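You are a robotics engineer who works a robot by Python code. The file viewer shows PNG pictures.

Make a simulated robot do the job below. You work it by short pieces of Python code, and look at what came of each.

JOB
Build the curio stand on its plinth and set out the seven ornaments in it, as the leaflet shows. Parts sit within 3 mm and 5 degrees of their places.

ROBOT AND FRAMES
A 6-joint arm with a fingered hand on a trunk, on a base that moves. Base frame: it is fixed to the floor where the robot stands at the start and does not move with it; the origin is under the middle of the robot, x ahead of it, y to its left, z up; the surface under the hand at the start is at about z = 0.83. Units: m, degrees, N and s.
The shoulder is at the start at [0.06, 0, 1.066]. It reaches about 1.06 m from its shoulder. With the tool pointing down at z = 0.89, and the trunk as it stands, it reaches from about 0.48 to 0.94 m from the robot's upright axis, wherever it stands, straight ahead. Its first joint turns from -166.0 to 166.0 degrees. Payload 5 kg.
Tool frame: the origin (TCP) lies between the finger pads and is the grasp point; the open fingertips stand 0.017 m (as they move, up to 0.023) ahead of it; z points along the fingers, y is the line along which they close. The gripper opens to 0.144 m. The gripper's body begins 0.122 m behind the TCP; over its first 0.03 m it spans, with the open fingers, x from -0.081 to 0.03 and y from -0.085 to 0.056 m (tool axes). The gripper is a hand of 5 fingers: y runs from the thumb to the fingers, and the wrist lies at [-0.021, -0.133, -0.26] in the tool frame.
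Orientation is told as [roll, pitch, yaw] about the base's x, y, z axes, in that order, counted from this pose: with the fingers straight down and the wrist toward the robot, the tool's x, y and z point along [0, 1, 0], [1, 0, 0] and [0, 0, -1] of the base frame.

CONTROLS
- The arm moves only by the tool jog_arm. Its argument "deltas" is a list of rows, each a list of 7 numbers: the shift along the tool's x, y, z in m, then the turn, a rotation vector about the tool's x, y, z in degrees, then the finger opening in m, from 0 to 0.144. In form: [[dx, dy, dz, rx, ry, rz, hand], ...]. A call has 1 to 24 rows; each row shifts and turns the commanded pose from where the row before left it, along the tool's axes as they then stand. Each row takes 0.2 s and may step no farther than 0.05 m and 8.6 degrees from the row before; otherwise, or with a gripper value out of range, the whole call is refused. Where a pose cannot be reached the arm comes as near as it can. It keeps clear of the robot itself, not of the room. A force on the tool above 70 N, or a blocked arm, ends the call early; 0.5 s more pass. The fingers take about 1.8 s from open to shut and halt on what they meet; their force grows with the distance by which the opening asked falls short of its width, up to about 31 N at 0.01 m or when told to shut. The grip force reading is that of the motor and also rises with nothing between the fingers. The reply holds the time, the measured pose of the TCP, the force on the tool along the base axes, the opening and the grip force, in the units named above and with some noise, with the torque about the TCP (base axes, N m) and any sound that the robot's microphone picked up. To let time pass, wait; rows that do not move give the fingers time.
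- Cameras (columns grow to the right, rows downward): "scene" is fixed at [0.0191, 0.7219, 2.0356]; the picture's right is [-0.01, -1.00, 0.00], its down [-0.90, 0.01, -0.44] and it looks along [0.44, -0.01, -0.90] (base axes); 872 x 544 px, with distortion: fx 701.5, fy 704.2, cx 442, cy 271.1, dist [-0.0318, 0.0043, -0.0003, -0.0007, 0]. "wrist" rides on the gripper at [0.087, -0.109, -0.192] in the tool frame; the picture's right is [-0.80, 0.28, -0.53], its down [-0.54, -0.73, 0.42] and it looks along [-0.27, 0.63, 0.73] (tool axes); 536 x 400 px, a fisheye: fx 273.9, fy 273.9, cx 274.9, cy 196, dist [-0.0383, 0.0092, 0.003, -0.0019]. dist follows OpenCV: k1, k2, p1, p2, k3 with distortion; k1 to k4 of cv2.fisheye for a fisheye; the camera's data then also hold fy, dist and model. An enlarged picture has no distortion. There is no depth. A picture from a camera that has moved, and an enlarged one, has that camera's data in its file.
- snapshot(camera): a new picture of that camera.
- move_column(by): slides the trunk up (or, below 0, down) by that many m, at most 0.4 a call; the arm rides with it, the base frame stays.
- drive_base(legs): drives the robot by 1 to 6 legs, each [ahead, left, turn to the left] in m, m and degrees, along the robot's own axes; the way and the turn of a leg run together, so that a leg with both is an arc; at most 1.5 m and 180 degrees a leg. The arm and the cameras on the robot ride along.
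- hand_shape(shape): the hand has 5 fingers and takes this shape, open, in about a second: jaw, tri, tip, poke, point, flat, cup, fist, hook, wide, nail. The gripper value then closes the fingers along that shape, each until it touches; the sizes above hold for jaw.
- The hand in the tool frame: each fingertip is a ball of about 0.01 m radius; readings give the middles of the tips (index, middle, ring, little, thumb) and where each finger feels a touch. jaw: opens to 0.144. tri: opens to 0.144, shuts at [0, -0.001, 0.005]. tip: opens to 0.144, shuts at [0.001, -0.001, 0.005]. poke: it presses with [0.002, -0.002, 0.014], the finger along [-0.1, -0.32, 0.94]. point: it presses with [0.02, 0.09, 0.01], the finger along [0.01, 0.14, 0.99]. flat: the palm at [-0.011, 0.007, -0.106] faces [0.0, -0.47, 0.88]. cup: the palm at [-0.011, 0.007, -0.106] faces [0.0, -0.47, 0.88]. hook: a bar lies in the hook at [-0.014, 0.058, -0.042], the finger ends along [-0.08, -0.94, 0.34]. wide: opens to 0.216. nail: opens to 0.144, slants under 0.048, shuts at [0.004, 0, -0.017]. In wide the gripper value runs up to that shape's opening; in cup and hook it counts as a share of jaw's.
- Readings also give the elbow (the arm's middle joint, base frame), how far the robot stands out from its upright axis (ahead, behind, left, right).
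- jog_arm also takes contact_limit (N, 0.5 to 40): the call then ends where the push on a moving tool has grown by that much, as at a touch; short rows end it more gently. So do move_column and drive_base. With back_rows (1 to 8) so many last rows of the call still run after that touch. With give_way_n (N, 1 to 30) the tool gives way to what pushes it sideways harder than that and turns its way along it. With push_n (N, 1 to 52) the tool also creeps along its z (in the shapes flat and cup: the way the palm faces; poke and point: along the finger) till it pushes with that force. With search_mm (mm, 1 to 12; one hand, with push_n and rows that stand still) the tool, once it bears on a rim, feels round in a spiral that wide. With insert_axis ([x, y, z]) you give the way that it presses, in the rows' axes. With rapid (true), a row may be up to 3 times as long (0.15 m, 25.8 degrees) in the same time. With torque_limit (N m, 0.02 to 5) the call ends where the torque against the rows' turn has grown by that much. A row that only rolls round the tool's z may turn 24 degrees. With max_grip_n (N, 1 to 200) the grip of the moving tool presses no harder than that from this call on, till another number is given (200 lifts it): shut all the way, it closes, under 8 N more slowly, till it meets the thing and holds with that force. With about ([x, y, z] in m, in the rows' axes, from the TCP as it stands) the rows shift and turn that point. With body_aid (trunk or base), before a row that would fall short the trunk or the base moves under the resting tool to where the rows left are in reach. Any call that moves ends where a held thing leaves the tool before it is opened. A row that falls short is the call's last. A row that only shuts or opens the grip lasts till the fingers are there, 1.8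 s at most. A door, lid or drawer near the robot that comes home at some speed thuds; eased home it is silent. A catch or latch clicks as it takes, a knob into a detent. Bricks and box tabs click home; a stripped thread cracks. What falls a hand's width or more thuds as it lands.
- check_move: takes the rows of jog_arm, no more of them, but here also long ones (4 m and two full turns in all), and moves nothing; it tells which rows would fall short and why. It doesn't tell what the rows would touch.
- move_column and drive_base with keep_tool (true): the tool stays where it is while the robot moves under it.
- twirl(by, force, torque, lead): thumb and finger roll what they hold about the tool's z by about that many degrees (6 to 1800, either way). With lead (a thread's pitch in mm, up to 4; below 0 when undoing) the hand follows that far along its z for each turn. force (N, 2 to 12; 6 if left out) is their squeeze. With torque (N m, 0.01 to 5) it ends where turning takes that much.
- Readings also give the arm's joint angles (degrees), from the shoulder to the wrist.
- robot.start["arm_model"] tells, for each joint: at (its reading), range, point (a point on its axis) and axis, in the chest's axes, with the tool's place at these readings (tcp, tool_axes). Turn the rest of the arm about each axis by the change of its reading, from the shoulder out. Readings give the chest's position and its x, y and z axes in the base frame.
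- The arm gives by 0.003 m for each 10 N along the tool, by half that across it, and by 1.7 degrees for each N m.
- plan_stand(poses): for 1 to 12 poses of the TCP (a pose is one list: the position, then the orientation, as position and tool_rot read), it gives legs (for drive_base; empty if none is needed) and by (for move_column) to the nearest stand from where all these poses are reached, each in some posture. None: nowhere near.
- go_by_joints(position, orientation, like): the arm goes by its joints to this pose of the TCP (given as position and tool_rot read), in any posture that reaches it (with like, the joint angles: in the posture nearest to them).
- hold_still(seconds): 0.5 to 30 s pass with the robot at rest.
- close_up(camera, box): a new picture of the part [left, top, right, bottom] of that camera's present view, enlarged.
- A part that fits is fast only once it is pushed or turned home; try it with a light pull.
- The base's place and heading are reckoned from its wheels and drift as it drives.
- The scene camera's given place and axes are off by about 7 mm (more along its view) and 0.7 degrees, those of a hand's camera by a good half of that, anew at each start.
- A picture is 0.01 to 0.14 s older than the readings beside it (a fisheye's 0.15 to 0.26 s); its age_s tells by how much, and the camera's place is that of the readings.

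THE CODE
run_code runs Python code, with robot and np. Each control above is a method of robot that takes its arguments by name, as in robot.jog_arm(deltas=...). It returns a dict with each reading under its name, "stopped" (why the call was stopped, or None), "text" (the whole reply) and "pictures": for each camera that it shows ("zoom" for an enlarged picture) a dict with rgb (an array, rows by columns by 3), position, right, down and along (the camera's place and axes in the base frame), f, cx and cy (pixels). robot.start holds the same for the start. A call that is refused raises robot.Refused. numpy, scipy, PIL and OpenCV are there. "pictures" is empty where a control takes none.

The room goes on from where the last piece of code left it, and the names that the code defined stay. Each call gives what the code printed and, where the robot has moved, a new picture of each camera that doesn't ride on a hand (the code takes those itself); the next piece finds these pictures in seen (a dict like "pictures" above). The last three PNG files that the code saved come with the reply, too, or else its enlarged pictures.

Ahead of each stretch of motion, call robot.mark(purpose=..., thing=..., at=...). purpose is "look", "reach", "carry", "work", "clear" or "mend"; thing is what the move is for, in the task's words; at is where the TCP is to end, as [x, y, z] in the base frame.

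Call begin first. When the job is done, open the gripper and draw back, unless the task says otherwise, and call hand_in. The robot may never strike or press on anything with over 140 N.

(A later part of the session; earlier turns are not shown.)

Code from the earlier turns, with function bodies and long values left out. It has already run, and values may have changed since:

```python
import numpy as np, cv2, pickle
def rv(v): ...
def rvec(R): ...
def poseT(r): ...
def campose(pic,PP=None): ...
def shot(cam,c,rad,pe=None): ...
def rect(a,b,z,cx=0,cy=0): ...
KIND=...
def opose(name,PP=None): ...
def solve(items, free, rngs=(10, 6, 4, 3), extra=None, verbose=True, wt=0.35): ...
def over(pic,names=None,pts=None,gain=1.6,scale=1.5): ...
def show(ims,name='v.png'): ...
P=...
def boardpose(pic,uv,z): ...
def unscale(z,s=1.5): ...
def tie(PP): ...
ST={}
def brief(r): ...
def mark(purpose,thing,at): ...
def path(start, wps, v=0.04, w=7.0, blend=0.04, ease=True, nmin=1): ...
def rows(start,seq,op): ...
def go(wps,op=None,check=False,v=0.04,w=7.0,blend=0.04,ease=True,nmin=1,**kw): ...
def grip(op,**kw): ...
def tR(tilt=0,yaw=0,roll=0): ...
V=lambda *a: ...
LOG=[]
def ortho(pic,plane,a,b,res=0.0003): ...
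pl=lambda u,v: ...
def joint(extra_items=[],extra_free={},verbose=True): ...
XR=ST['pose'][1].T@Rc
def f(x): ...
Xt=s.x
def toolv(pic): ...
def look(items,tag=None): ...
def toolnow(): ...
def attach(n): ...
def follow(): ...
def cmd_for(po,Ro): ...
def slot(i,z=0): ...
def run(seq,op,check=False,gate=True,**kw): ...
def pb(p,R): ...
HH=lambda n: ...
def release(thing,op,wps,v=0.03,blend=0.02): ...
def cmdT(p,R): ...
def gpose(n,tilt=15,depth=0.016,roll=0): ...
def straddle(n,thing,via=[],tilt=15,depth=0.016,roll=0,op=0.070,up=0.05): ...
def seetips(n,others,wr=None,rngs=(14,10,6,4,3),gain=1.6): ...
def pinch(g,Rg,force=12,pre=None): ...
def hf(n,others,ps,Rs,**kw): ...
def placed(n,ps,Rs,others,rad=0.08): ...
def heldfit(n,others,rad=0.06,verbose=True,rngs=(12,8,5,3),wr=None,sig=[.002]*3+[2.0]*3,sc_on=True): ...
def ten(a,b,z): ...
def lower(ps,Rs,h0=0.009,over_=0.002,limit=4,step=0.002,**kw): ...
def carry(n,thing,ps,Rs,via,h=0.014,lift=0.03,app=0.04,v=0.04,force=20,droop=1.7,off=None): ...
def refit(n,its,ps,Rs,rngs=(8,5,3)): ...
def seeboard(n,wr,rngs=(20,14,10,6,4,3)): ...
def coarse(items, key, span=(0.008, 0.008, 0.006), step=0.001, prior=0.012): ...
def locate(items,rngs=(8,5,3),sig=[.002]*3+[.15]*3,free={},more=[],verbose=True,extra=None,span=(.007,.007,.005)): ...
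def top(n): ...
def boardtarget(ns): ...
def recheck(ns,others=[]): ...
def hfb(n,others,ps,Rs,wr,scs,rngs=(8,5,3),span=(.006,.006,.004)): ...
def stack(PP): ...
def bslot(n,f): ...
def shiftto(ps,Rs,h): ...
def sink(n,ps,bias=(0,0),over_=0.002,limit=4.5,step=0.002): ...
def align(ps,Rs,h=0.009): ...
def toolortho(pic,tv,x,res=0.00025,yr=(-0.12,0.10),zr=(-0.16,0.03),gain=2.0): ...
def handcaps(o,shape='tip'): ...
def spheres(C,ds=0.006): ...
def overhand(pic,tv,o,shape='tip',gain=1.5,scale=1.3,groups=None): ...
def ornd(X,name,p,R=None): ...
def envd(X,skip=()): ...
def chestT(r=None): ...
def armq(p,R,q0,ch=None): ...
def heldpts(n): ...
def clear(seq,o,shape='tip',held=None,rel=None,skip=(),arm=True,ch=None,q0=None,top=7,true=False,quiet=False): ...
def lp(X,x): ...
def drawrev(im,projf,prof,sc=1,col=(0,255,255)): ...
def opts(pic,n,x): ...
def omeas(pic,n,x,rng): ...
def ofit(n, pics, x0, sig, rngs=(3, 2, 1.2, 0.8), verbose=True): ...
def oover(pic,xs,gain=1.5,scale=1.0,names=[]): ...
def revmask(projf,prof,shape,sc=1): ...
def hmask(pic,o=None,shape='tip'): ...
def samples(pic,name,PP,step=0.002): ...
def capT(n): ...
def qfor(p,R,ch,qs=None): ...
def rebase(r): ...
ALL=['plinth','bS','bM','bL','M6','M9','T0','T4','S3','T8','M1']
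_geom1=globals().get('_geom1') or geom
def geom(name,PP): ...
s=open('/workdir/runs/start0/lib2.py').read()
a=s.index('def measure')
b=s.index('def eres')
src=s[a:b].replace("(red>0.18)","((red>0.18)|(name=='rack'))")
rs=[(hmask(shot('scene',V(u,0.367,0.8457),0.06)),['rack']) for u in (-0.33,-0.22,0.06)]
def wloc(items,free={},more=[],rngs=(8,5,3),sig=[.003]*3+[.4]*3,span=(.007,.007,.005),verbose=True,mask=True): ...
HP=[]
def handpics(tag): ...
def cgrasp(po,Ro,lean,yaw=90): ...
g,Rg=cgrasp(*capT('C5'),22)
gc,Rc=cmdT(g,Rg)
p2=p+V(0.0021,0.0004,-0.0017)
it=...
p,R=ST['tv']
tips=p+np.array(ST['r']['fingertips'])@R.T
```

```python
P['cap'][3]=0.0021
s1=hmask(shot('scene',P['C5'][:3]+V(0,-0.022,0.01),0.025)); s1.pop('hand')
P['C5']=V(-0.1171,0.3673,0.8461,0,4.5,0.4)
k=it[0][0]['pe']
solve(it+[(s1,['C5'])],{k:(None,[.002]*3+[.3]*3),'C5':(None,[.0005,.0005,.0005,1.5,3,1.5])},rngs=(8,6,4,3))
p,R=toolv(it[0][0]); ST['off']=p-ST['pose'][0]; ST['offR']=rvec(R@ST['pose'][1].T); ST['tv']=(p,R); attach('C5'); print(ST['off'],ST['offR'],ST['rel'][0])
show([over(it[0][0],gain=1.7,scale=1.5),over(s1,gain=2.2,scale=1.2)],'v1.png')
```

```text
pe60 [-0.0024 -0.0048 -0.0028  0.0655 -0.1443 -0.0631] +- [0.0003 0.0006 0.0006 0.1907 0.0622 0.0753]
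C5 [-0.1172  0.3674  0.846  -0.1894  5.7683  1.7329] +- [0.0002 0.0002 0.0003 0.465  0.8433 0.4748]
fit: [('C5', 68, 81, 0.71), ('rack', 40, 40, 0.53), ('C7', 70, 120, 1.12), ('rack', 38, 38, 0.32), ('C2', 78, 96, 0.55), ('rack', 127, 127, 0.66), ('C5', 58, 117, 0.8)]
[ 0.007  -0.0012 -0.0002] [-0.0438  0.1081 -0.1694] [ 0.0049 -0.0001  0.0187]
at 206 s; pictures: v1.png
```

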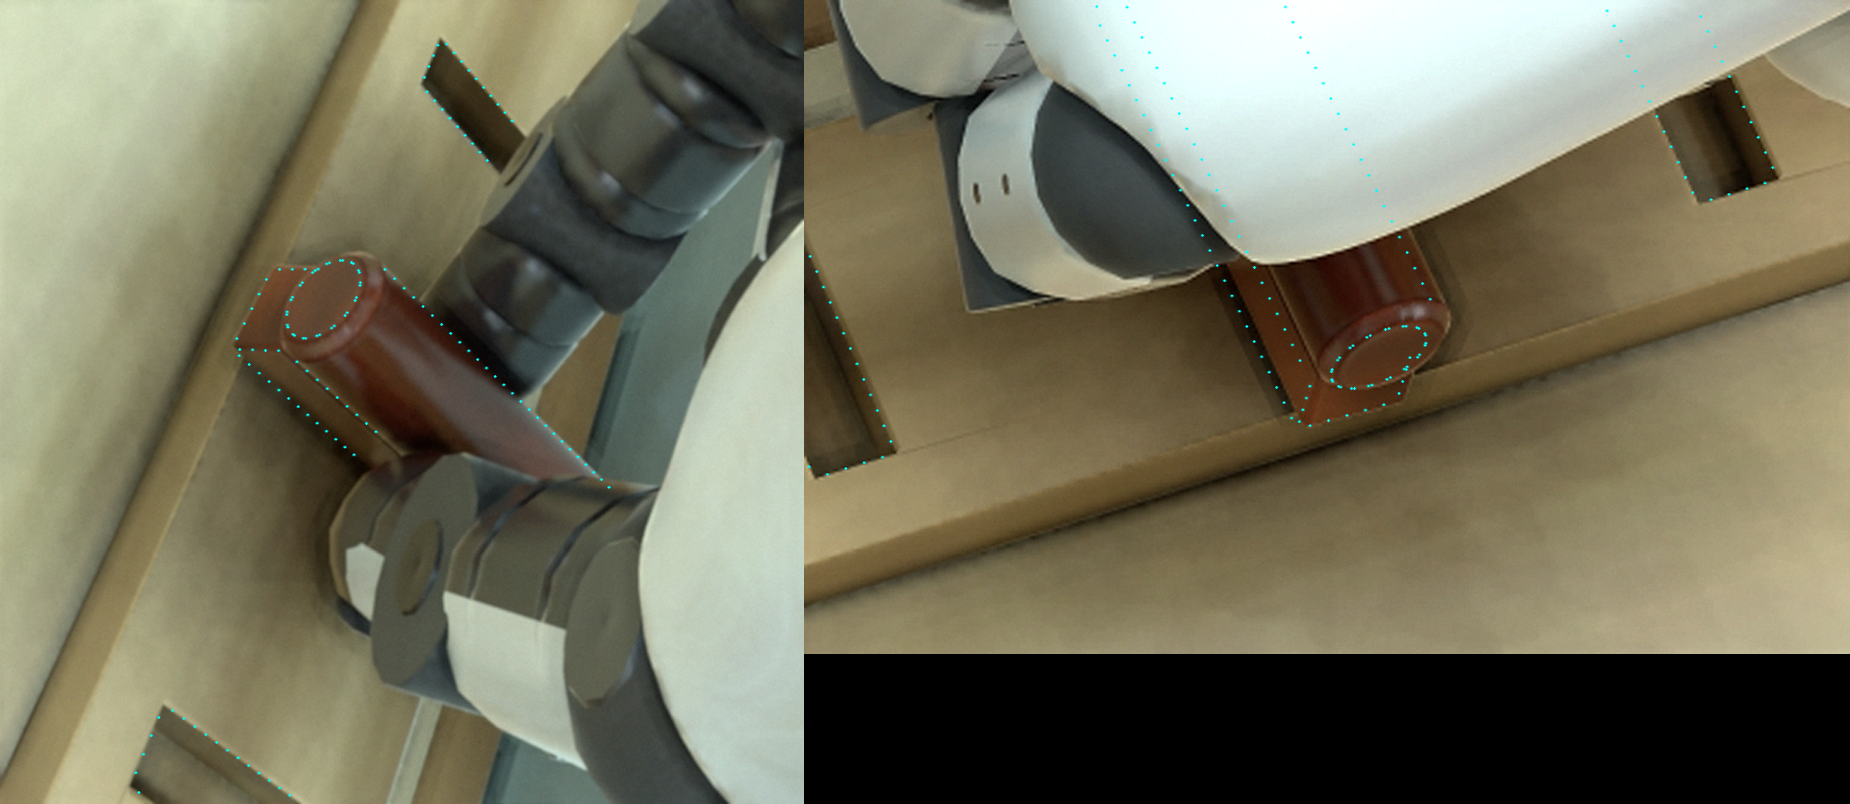

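```python
def capcarry(n,ps,Rs,h=0.015,go_=True,vias=None):
    attach(n); ph,Rh=cmd_for(ps+V(0,0,h),Rs); p,R=ST['pose']
    s1=path((p,R),[(p+V(0,0,0.012),R)],v=0.006,ease=False)
    top_=max(ph[2],1.115)+0.035
    wps=[(p+V(0,-0.005,0.07),R)]+(vias or [(V(0.3*p[0]+0.7*ph[0],0.10,top_),Rh)])+[(ph+V(0,0.0,0.03),Rh),(ph,Rh)]
    seq=s1+path(s1[-1],wps,v=0.04,blend=0.04)
    L,Q=clear(seq[2:],0.012,held=n,skip=())
    if go_:
        mark('carry','scroll cap',ph+ST['off']-V(0,0,h)); return run(seq,0.0)
    run(seq,0.0,check=True)
tg={'L':bslot('bL',-1),'M':bslot('bL',1),'R':bslot('bM',1)}
ps,Rs=tg['M']; print(ps,rvec(Rs))
capcarry('C5',ps,Rs,go_=False)
```

```text
[0.0506 0.0014 1.0691] [ 0.015  -0.0553  0.3585]
CLEAR mm: held/rack 5@0, held/bL 8@17, held/mat 15@0, thumb/rack 16@0, held/M1 16@17, index/rack 16@0, index/bL 17@17 | rows 18
   q min [  -7.  -18.   53.   11.   63. -138.    0.] max [   7.9   54.2  117.3   26.4   84.6 -125.9    0. ] end [   8.  -18.  117.   13.   81. -138.    0.]
20 every row is in reach
fingertips at the last pose, as now bent (base frame): [[0.453, 0.348, 1.1], [0.439, 0.333, 1.183], [0.456, 0.336, 1.202], [0.467, 0.34, 1.215], [0.463, 0.32, 1.106]]
at 206 s; pictures: scene
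```

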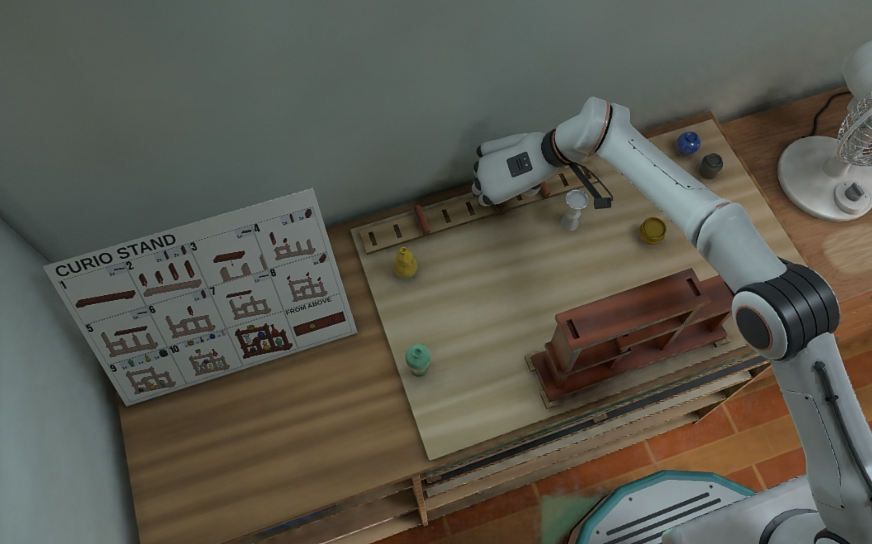

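```python
r=capcarry('C5',ps,Rs)
def hfc(n,ps,Rs,others,span=(.007,.007,.006),rngs=(8,5,3),sig=[.0015]*3+[3,3,3]):
    follow(); po,Ro=opose(n)
    s1=hmask(shot('scene',po+V(0,-0.018,0.005),0.03))
    items=[(po+V(0,-0.012,0.002),0.04,[n]+others),(ps+V(-0.07,0,-0.01),0.07,others),(ps+V(0.03,-0.02,-0.07),0.07,others)]
    it=wloc(items,free={n:(None,sig)},more=[(s1,[n])],span=span,rngs=rngs)
    attach(n); po,Ro=opose(n); print('OFFSET',(po-ps)@Rs,rvec(Rs.T@Ro),'rel',ST['rel'][0])
    show([over(it[0][0],gain=1.7,scale=1.5),over(s1,gain=1.9,scale=1.15)],'v1.png'); show([over(a,gain=1.5,scale=1.1) for a,_ in it[1:]],'v2.png'); return it,s1
it,s1=hfc('C5',ps,Rs,['bL','M1','bM','T0','T4'])
```

```text
CLEAR mm: held/rack 5@0, held/bL 8@17, held/mat 15@0, thumb/rack 16@0, held/M1 16@17, index/rack 16@0, index/bL 17@17 | rows 18
   q min [  -7.  -18.   53.   11.   63. -138.    0.] max [   7.9   54.2  117.3   26.4   84.6 -125.9    0. ] end [   8.  -18.  117.   13.   81. -138.    0.]
t=211.7 stop: None | p [0.0477 0.001  1.1068] F [-0.3 -0.4 -0.1] open 0.0091 grip 14.0 tips [0.0018, 0.0132, 0.0059] [0.0009, -0.0174, 0.0035] q [7.9, -17.3, 0.0, 116.0, 12.8, 82.0, -138.0]
   > touch: [[0.0014, 0.0054, 0.0046], -, -, -, [0.0007, -0.0077, 0.0051]]
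coarse pe61 [ 0.001 -0.002  0.001]
pe61 [ 0.0004 -0.0048 -0.0014 -0.0136  0.0808  0.1232] +- [0.0003 0.0004 0.0003 0.0802 0.0429 0.064 ]
C5 [ 0.0508 -0.0004  1.0839 -1.4618 -1.3105  1.5335] +- [0.0006 0.0008 0.0011 0.9157 1.0908 0.6631]
fit: (12, 0.8263604879820348)
tool seen [ 0.0498 -0.0032  1.1046] seen-cmd [ 0.0084 -0.0033  0.0012] [-0.5044  0.2269  0.1156] read-cmd [0.0063 0.0009 0.0035]
OFFSET [ 0.0002 -0.0018  0.0148] [-1.4801 -1.2504  1.1759] rel [0.005  0.0012 0.0203]
at 212 s; pictures: scene, v1.png, v2.png
```

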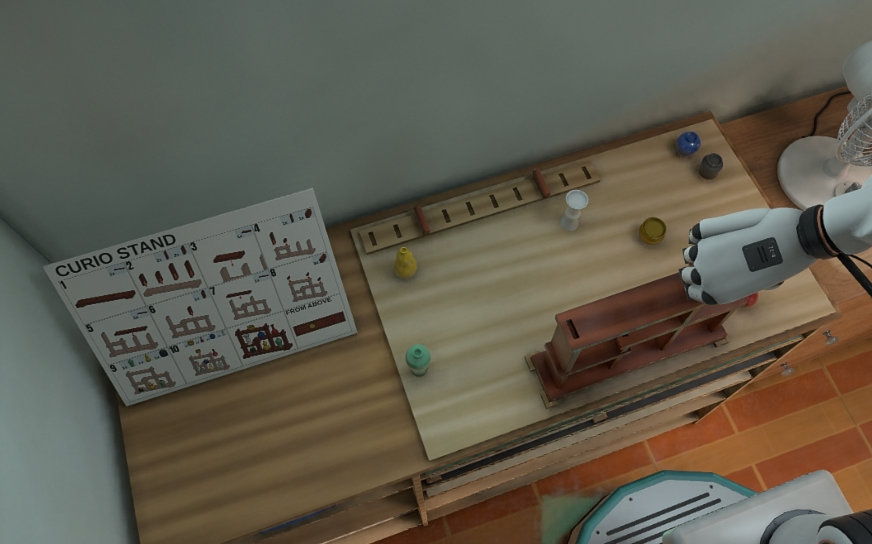

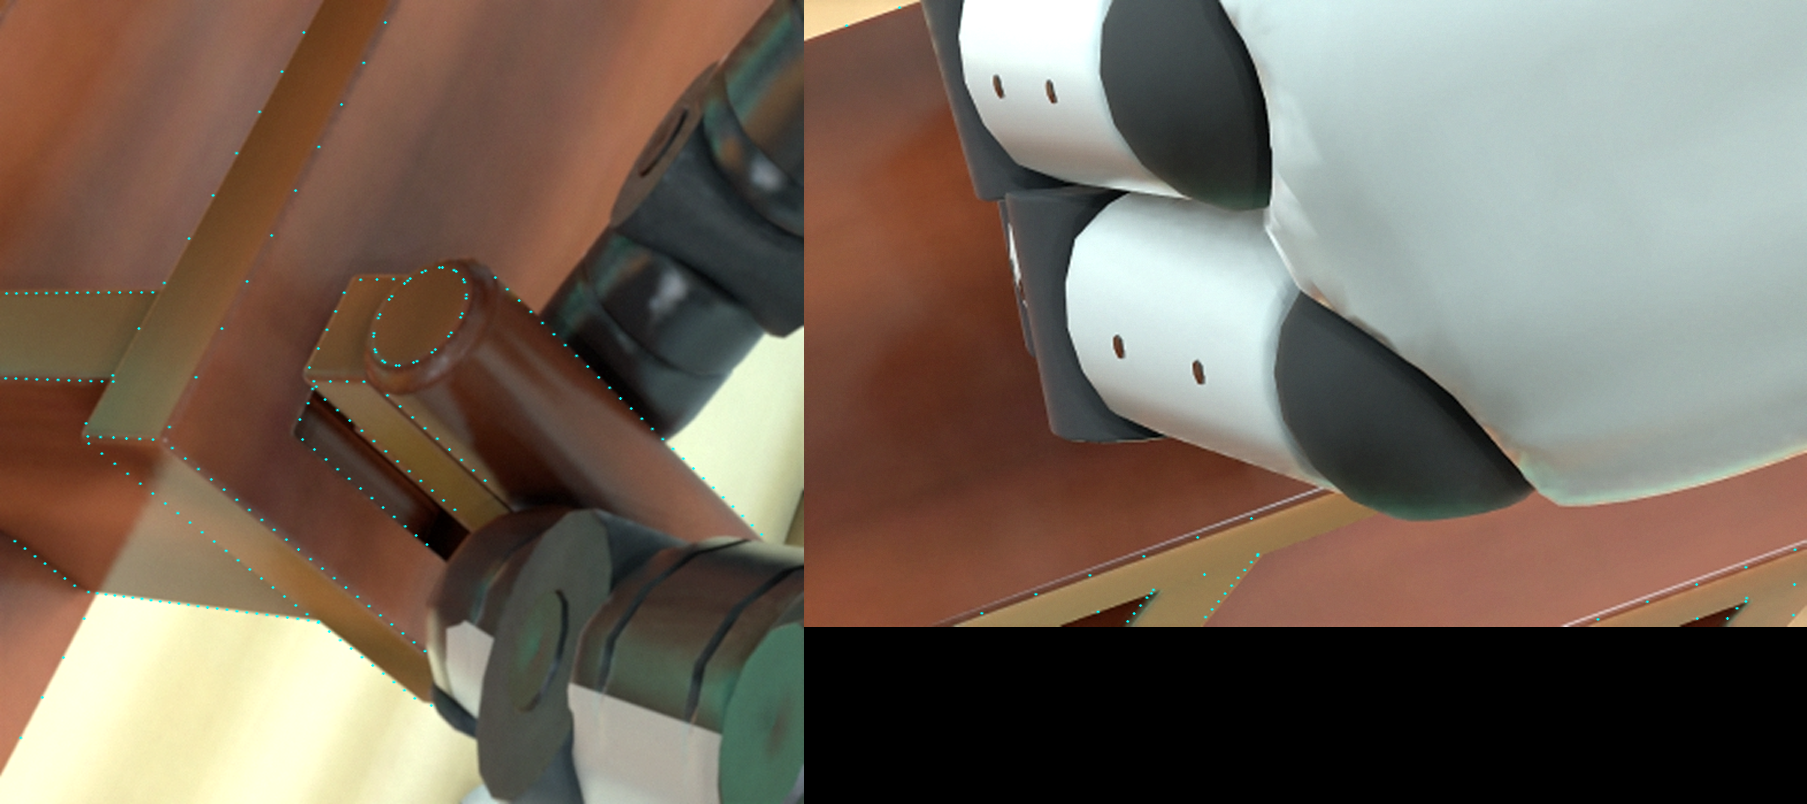

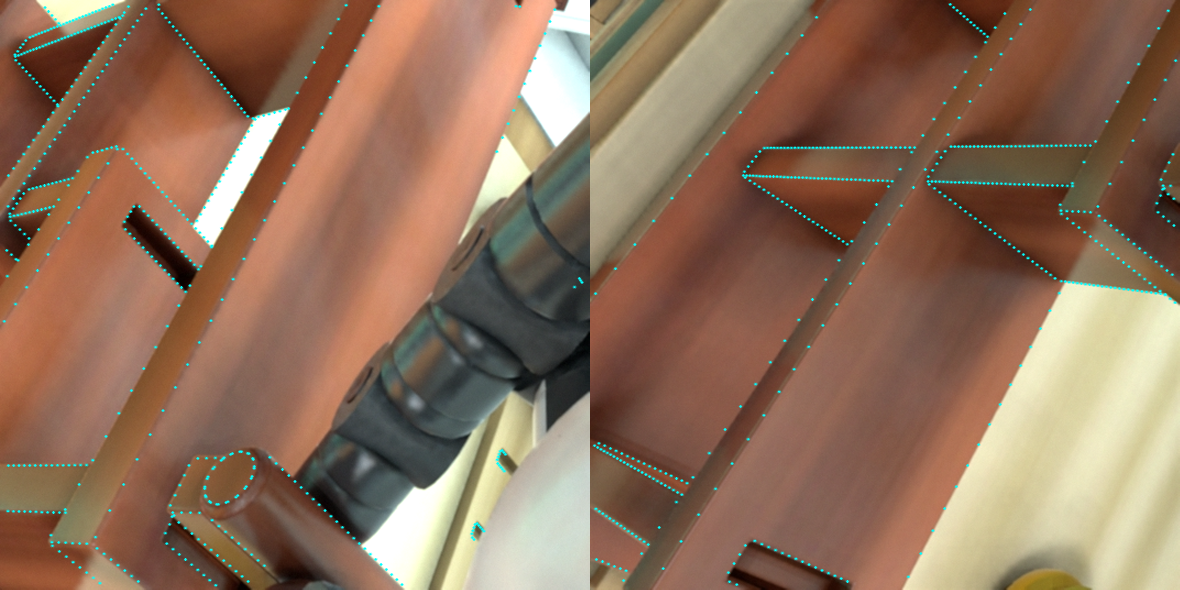

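```python
def toolPP(pic,PP):
    pc,Rc=campose(pic,PP); Rt=Rc@XR.T; return pc-Rt@Xt,Rt
def rollc(n,pic,PP):
    p,R=toolPP(pic,PP); po,Ro=opose(n,PP); return (po+Ro@V(0,0,PP['cap'][0])-p)@R
PPk=dict(P); PPk['C5']=V(-0.1172,0.3674,0.846,-0.1894,5.7683,1.7329)
ST['rc']=rollc('C5',LOG[-2]['it'][0][0],PPk); print(ST['rc'], rollc('C5',it[0][0],P))
def tie(n,it,ps,Rs,sg=0.0004,rngs=(5,3,3)):
    pic=it[0][0]; k=pic['pe']
    solve(it,{k:(None,[.002]*3+[.3]*3),n:(None,[.003]*3+[3]*3)},rngs=rngs,extra=lambda PP:(rollc(n,pic,PP)-ST['rc'])/sg)
    p,R=toolv(pic); ST['off']=p-ST['pose'][0]; ST['offR']=rvec(R@ST['pose'][1].T); ST['tv']=(p,R); attach(n)
    po,Ro=opose(n); print('OFFSET',(po-ps)@Rs,rvec(Rs.T@Ro),'tenon tip',(po+Ro@V(0,0,-0.0065)-ps)@Rs,'rc',rollc(n,pic,P),'off',ST['off'])
tie('C5',it,ps,Rs)
show([over(it[0][0],gain=1.7,scale=2)],'v1.png')
```

```text
[-0.0006 -0.0016  0.0052] [-0.0007  0.0001  0.0068]
pe61 [ 0.0006 -0.0049 -0.0013 -0.0181  0.1124  0.1304] +- [0.0003 0.0004 0.0003 0.0767 0.0423 0.0621]
C5 [ 0.0524 -0.0015  1.0855 -1.5499 -1.7973  0.0449] +- [0.0003 0.0005 0.0004 0.7712 0.8967 0.6122]
fit: (12, 0.7887127124323654)
OFFSET [ 0.0018 -0.0029  0.0165] [-1.5705 -1.7372 -0.3125] tenon tip [ 0.002  -0.0031  0.01  ] rc [-0.0004 -0.0014  0.0052] off [ 0.0086 -0.0035  0.0014]
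at 212 s; pictures: v1.png
```

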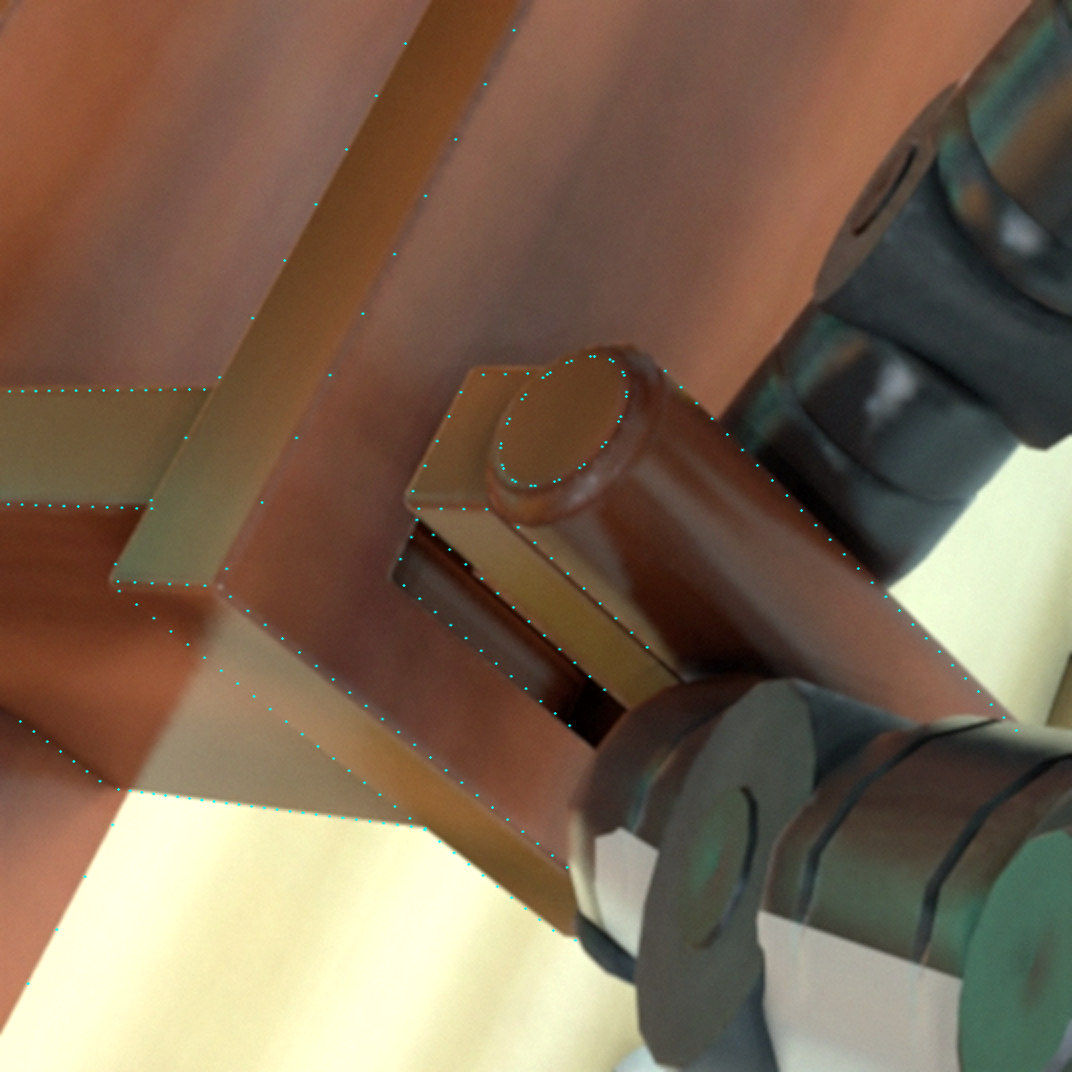

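```python
def hfc(n,ps,Rs,others,span=(.007,.007,.006),rngs=(8,5,3),sg=0.0004,sigR=2.0):
    follow(); po,Ro=opose(n)
    k,it=look([(po+V(0,-0.012,0.002),0.04,[n]+others),(ps+V(-0.07,0,-0.01),0.07,others),(ps+V(0.02,-0.02,-0.07),0.07,others)])
    m0=P[k].copy(); c0_=P[n].copy()
    for p,_ in it: hmask(p)
    b=coarse([(p,[x for x in ns if x!=n]) for p,ns in it],k,span); P[n]=P[n].copy(); P[n][:3]+=b
    for p,_ in it: p['hand']=(p['hand'][0],toolv(p))
    pic=it[0][0]
    solve(it,{k:(m0,[.003]*3+[.4]*3),n:(c0_,[.005]*3+[sigR]*3)},rngs=rngs,extra=lambda PP:(rollc(n,pic,PP)-ST['rc'])/sg)
    p,R=toolv(pic); ST['off']=p-ST['pose'][0]; ST['offR']=rvec(R@ST['pose'][1].T); ST['tv']=(p,R); attach(n)
    po,Ro=opose(n); print('OFFSET',(po-ps)@Rs,rvec(Rs.T@Ro),'tenon tip',(po+Ro@V(0,0,-0.0065)-ps)@Rs,'rc',rollc(n,pic,P),'off',ST['off'],ST['offR'])
    show([over(it[0][0],gain=1.7,scale=1.6),over(it[1][0],gain=1.5,scale=1.2)],'v1.png'); return it
r=align(ps,Rs,0.0095)
it=hfc('C5',ps,Rs,['bL','M1','bM','T0','T4'],span=(.003,.003,.003))
```

```text
t=212.5 stop: None | p [0.0469 0.0033 1.0994] F [-0.4 -0.4  0.3] open 0.0091 grip 14.0 tips [0.0018, 0.0132, 0.0059] [0.0009, -0.0174, 0.0035] q [9.2, -17.5, 0.0, 117.9, 16.4, 80.5, -141.4]
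   > touch: [[0.002, 0.0067, 0.0049], -, -, -, [0.0009, -0.0073, 0.0054]]
coarse pe62 [0.001 0.001 0.001]
pe62 [ 0.0001 -0.0062  0.0005 -0.1494 -0.1857  0.0696] +- [0.0003 0.0004 0.0003 0.0792 0.0414 0.0612]
C5 [ 0.0515  0.0018  1.0799  0.228  -1.2525  0.5107] +- [0.0003 0.0005 0.0004 0.7672 0.8979 0.6051]
fit: (12, 0.6001556009915069)
OFFSET [0.001  0.0004 0.0109] [ 0.2093 -1.1979  0.1523] tenon tip [0.0011 0.0004 0.0044] rc [-0.0004 -0.0014  0.0052] off [ 0.0093 -0.0032  0.0026] [-0.4492 -0.0739  0.208 ]
at 213 s; pictures: scene, v1.png
```

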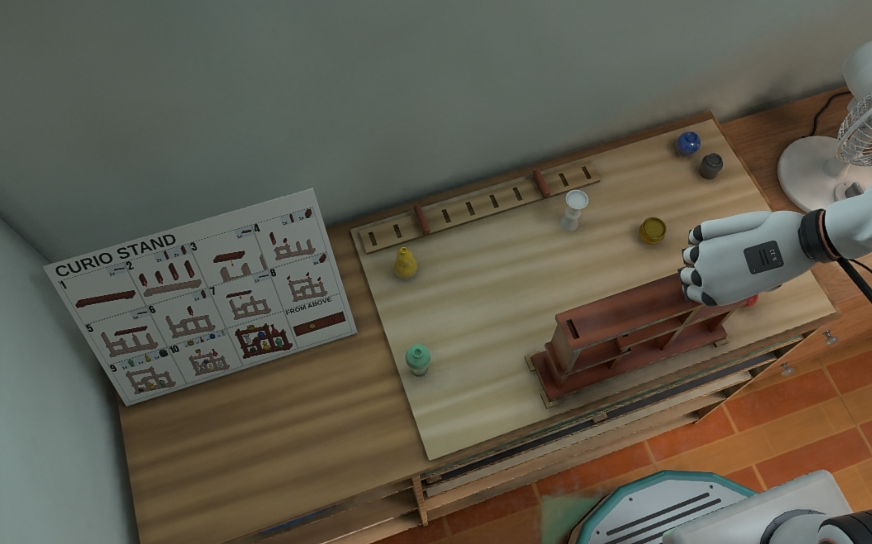

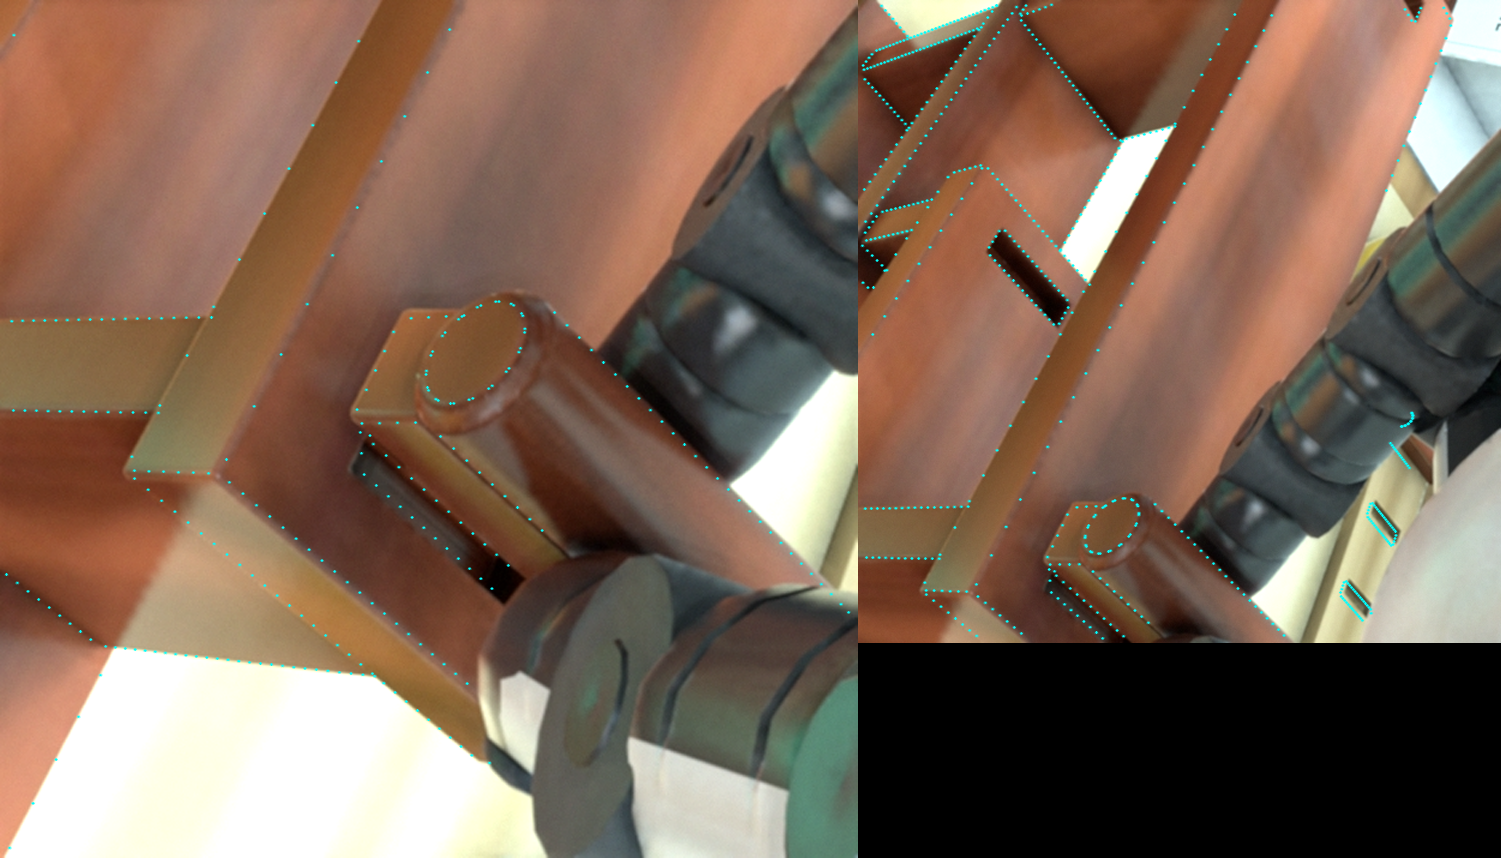

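```python
def sinkc(n,ps,Rs,frac=0.6,over_=0.001,limit=3.0,step=0.002,bias=(0,0)):
    po,Ro=opose(n); h=(po-ps)[2]; Rt=rv(rvec(Ro@Rs.T)*(1-frac))@Rs
    p1,R1=cmd_for(ps+V(bias[0],bias[1],min(h-0.001,0.008)),Rt); d=min(h-0.001,0.008)+over_; N=int(np.ceil(d/step))
    seq=[(p1,R1)]+[(p1-V(0,0,d*(i+1)/N),R1) for i in range(N)]
    return run(seq,ST['op'],contact_limit=limit)
r=sinkc('C5',ps,Rs,bias=(-0.0001,0))
it=hfc('C5',ps,Rs,['bL','M1','bM','T0','T4'],span=(.003,.003,.003))
```

```text
t=214.5 stop: stopped in row 6: the force on the tool changed by as much as was asked; the commanded pose now lies on the row's line, as far along as the tool got | p [0.0438 0.002  1.0903] F [ 0.4 -0.3  1.9] open 0.0091 grip 13.8 tips [0.0018, 0.0132, 0.0059] [0.0009, -0.0174, 0.0035] q [9.6, -17.2, 0.0, 119.2, 17.9, 79.8, -142.4]
   > touch: [[0.0022, 0.0071, 0.007], -, -, -, [0.0015, -0.0081, 0.0049]]
   > stopped in row 6: the force on the tool changed by as much as was asked; the commanded pose now lies on the row's line, as far along as the tool got
coarse pe63 [0.003 0.    0.001]
pe63 [ 0.0038 -0.0055 -0.0015  0.1395  0.3588  0.4162] +- [0.0003 0.0005 0.0004 0.0866 0.0446 0.0687]
C5 [ 0.0508  0.0007  1.0707 -0.1946  1.635   1.117 ] +- [0.0003 0.0005 0.0005 0.7345 0.781  0.5612]
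fit: (12, 0.752530609162039)
OFFSET [ 0.0003 -0.0007  0.0016] [-0.2039  1.6911  0.7584] tenon tip [ 0.0001 -0.0007 -0.0049] rc [-0.0004 -0.0013  0.0051] off [ 0.0124 -0.0028  0.0026] [-0.3675  0.7064  0.6292]
at 214 s; pictures: scene, v1.png
```

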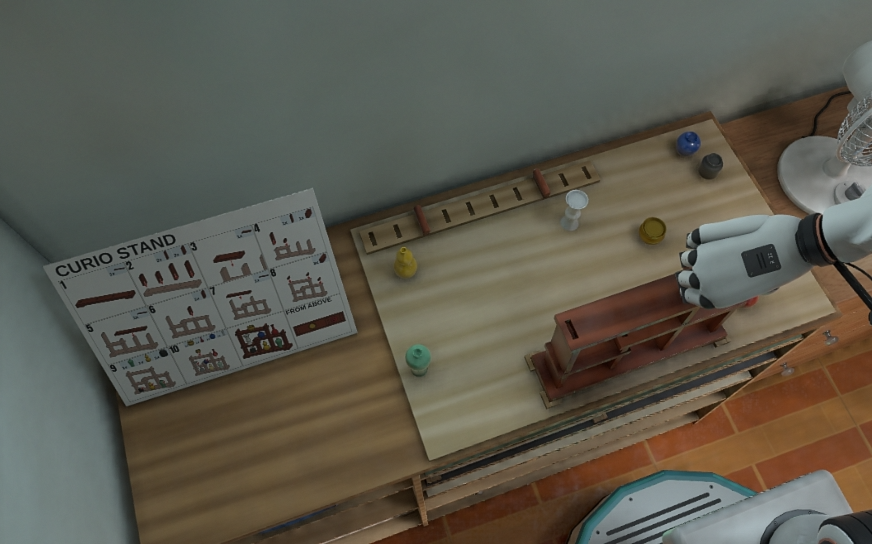

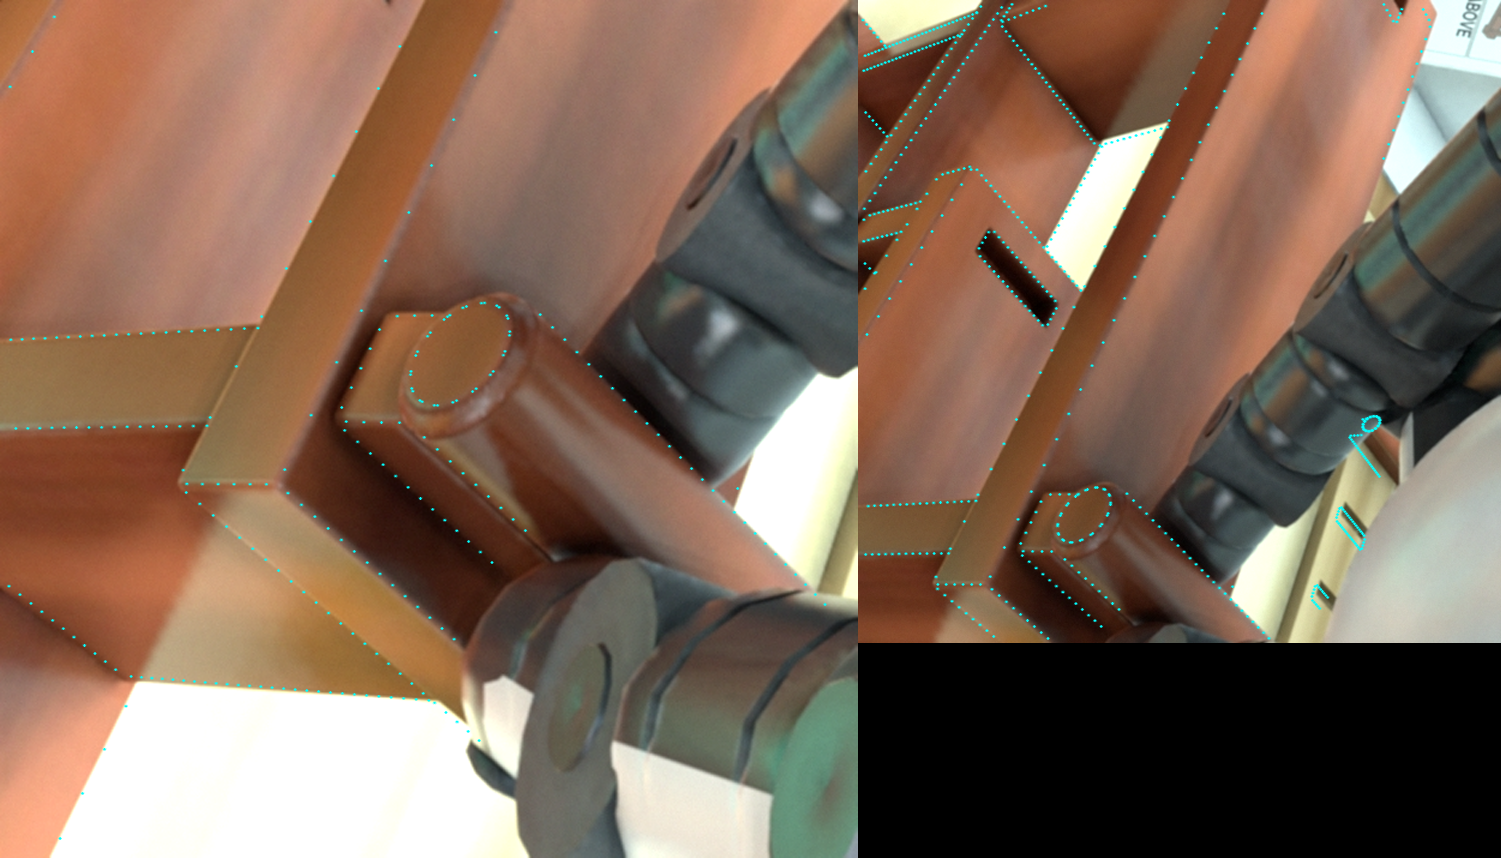

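```python
def cgrasp(po,Ro,lean,yaw=90):
    R=Ro@tR(0,yaw,-lean if yaw>0 else lean)
    return po+Ro@V(0,0,P['cap'][0]+0.0010)-R@V(0.0006,-0.0015,0.0052),R
p,R=ST['pose']
r=release('scroll cap',0.030,[(p+V(0,0,0.04),R)],v=0.025)
P['C5']=np.r_[ps,rvec(Rs)]
ST['off']=V(0.0095,-0.0008,0.0); ST['offR']=V(-0.05,0.25,0.0)
g,Rg=cgrasp(*capT('C2'),26); gc,Rc=cmdT(g,Rg); hov=gc+V(0,-0.002,0.022)
seq=path(ST['pose'],[(V(-0.03,0.09,1.135),Rc),(hov+V(0.02,-0.02,0.10),Rc),(hov,Rc)],v=0.04,blend=0.05)
clear(seq,0.03); run(seq,0.03,check=True)
```

```text
t=216.7 stop: None | p [0.0443 0.0051 1.1307] F [-0.4  0.4 -0.2] open 0.0315 grip 0.1 tips [-0.0006, 0.0247, 0.0065] [-0.0003, -0.0265, 0.0042] q [9.5, -17.5, 0.0, 113.8, 14.5, 85.2, -140.4]
CLEAR mm: thumb/C2 16@16, index/C2 18@16, thumb/C5 24@1, thumb/rack 27@16, index/rack 28@16, index/gourd 30@16, index/C5 34@0 | rows 17
   q min [ -19.  -17.   45.   16.   54. -140.    0.] max [   8.6   59.   114.    25.4   83.1 -112.2    0. ] end [ -19.   59.   45.   24.   54. -113.    0.]
17 every row is in reach
fingertips at the last pose, as now bent (base frame): [[0.692, 0.779, 0.885], [0.682, 0.743, 0.956], [0.698, 0.745, 0.976], [0.709, 0.748, 0.993], [0.708, 0.73, 0.887]]
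at 217 s; pictures: scene
```

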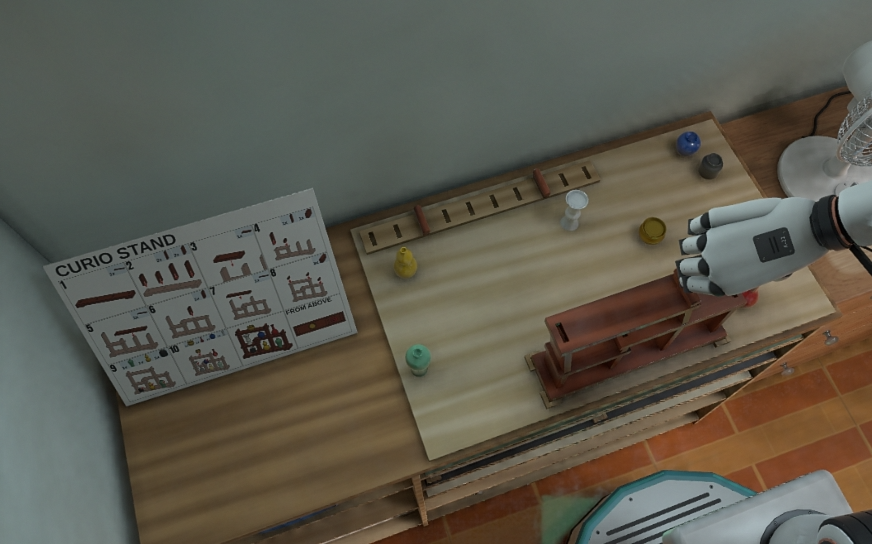

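```python
a=shot('scene',V(-0.13,0,1.0),0.09); b=shot('scene',V(0.04,0,1.0),0.09)
show([over(a,gain=1.6,scale=1.1),over(b,gain=1.6,scale=1.1)],'v1.png')
k,it=look([(V(0.04,0,1.04),0.07,[]),(V(-0.1,0,1.0),0.12,[])])
show([over(x,gain=1.5,scale=1.6) for x,_ in it],'v2.png')
```

```text
at 217 s; pictures: v1.png, v2.png
```

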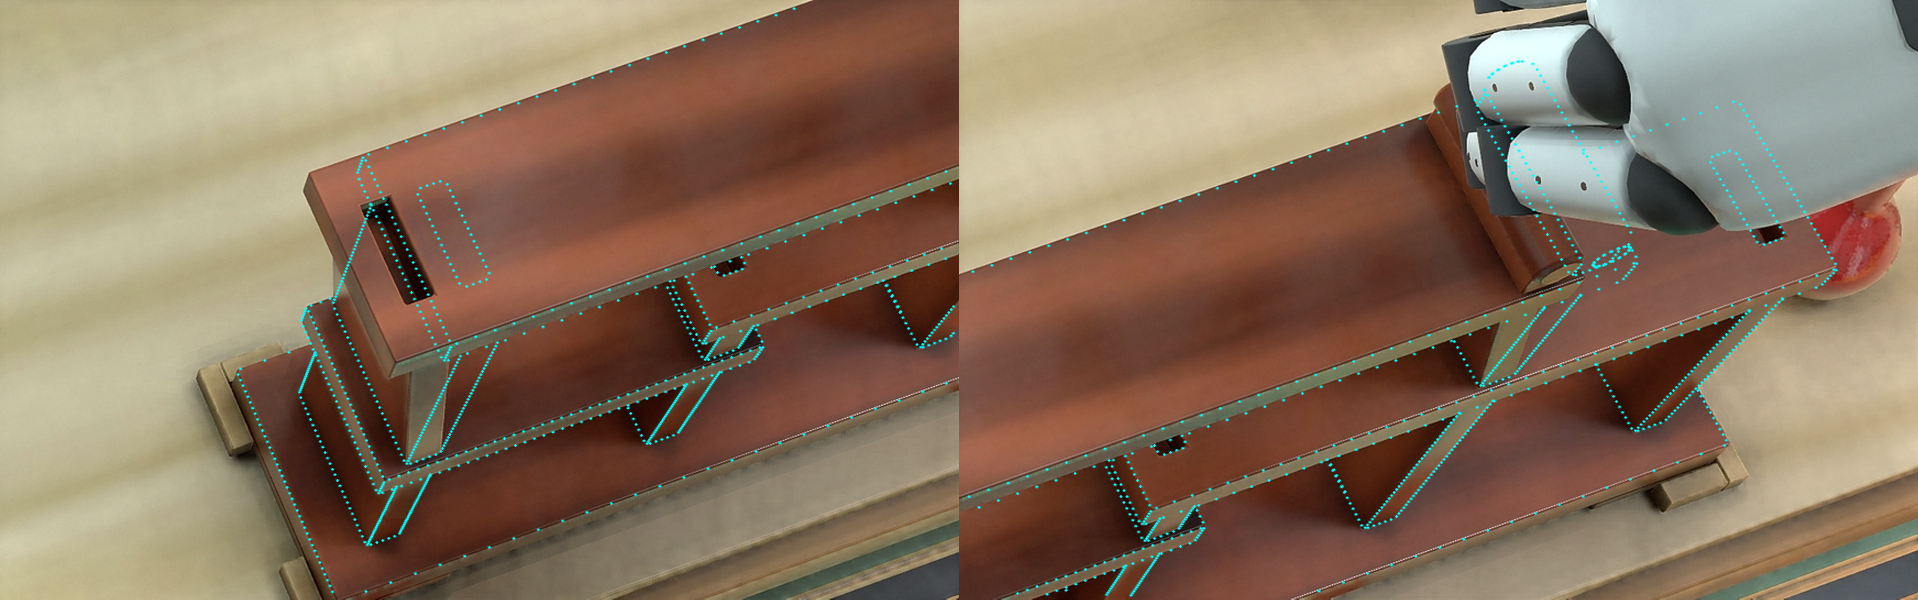

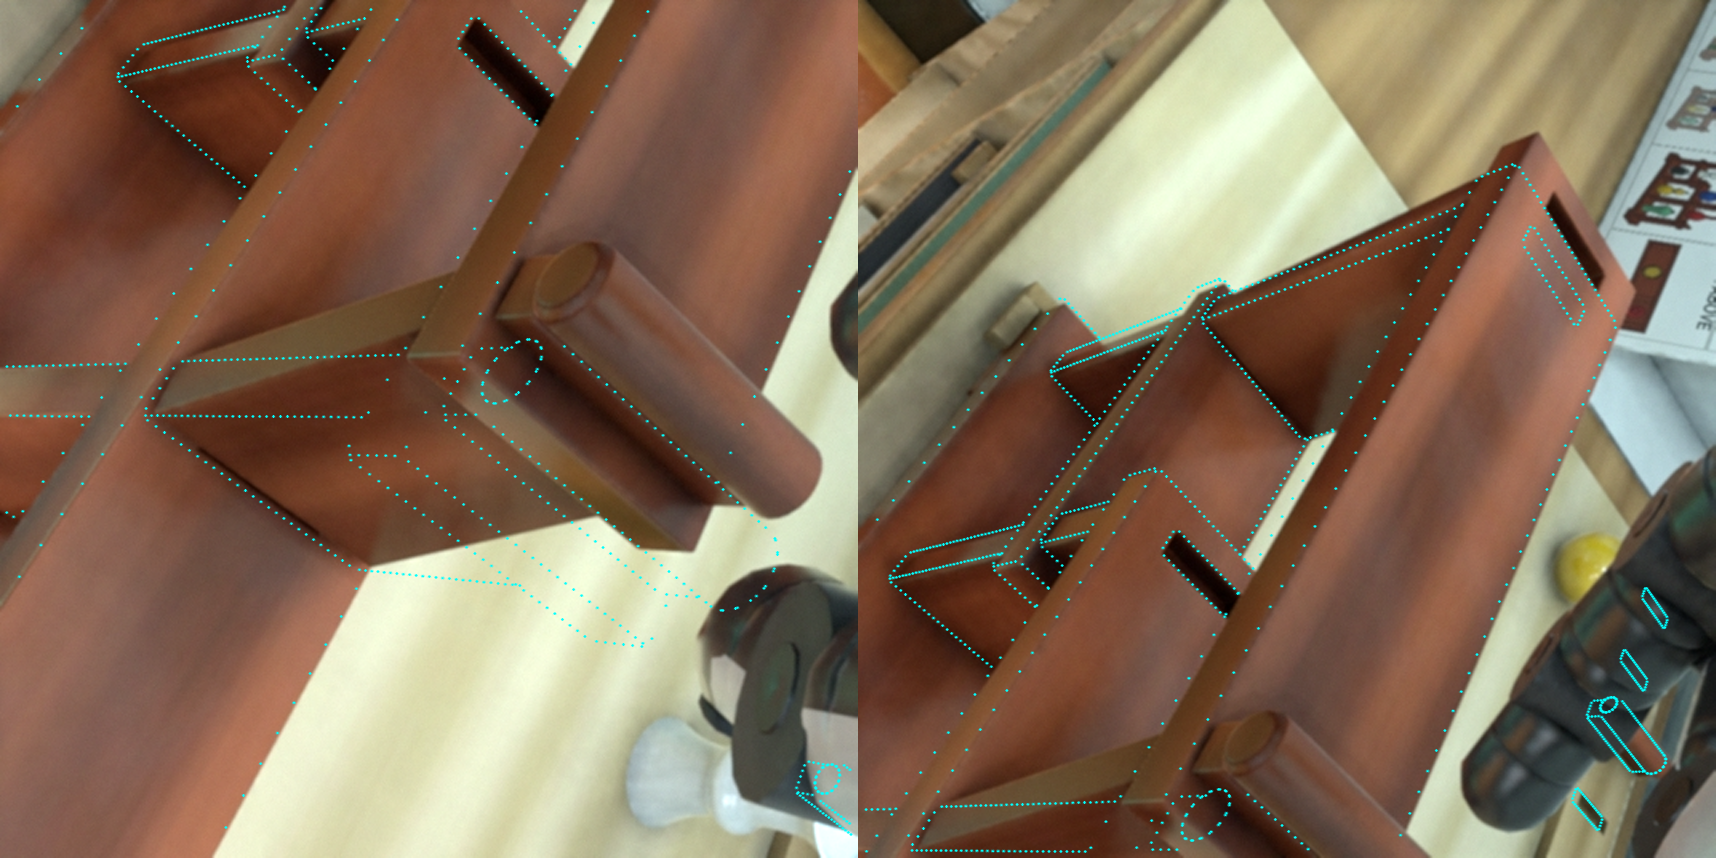

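```python
GOOD={k:P[k].copy() for k in ALL+['C5']}
P['bL'][:3]+=V(-0.0165,0,0.0008); P['C5'][:3]+=V(-0.0165,0,0.0008); P['T8'][4]=-8.5; P['M1'][4]=-13; P['T8'][2]+=0.0008; P['M1'][2]+=0.0012
sc=[(hmask(shot('scene',c,rad)),['bL','C5','T8','M1']) for c,rad in [(V(-0.16,0,1.05),0.05),(V(-0.15,-0.02,0.99),0.06),(V(0.03,-0.01,1.06),0.05),(V(-0.06,0,1.06),0.06)]]
it=wloc([(V(0.035,0,1.06),0.055,['bL','C5','M1','bM']),(V(0.03,-0.02,0.96),0.08,['bM','T0','T4','M1','plinth']),(V(-0.1,0,0.99),0.09,['bM','bS','T8','S3','M9','bL'])],
   free={'bL':(None,[.003,.001,.002,1,1,1]),'C5':(None,[.003,.001,.002,1,2,2]),'T8':(None,[.001,.001,.001,1,2,1]),'M1':(None,[.001,.001,.001,1,2,1])},more=sc,rngs=(14,10,6,4,3),span=(.004,.004,.004))
show([over(sc[0][0],gain=1.6,scale=1.1),over(sc[2][0],gain=1.6,scale=1.1)],'v1.png')
show([over(x,gain=1.5,scale=1.2) for x,_ in it],'v2.png')
for k in ['bL','C5','T8','M1']: print(k,P[k]-GOOD[k])
```

```text
coarse pe65 [ 0.001 -0.002  0.002]
pe65 [ 0.0014 -0.0066 -0.0027  0.2243  0.1299 -0.007 ] +- [0.0004 0.0004 0.0005 0.0553 0.0687 0.0529]
bL [-0.067   0.0007  1.07    0.5239  0.2358  0.4165] +- [0.0001 0.0001 0.0002 0.2109 0.1118 0.0466]
C5 [ 0.0339  0.0008  1.071  -0.0642  1.4362  0.4012] +- [0.0002 0.0001 0.0002 0.303  0.6606 0.1968]
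T8 [-0.1504  0.0004  0.9453  0.1607 -8.7395  0.3805] +- [0.0001 0.0002 0.0003 0.1795 0.1237 0.2298]
M1 [  0.0505   0.0014   0.9866  -0.141  -13.2489   0.175 ] +- [0.0001 0.0001 0.0003 0.1795 0.1695 0.1842]
fit: (24, 0.46341990899886193)
tool seen [0.0476 0.     1.1279] seen-cmd [ 0.0102 -0.0011  0.0007] [-0.3203  0.3479  0.2187] read-cmd [0.007  0.004  0.0035]
bL [-0.0171 -0.      0.001   0.5089  0.2911  0.058 ]
C5 [-0.0166 -0.0006  0.0019 -0.0792  1.4915  0.0427]
T8 [ 0.0003 -0.0002  0.0005  0.1588 -8.6561 -0.2135]
M1 [ -0.0004  -0.0002   0.0016   0.1304 -13.2974   0.2752]
at 217 s; pictures: v1.png, v2.png
```

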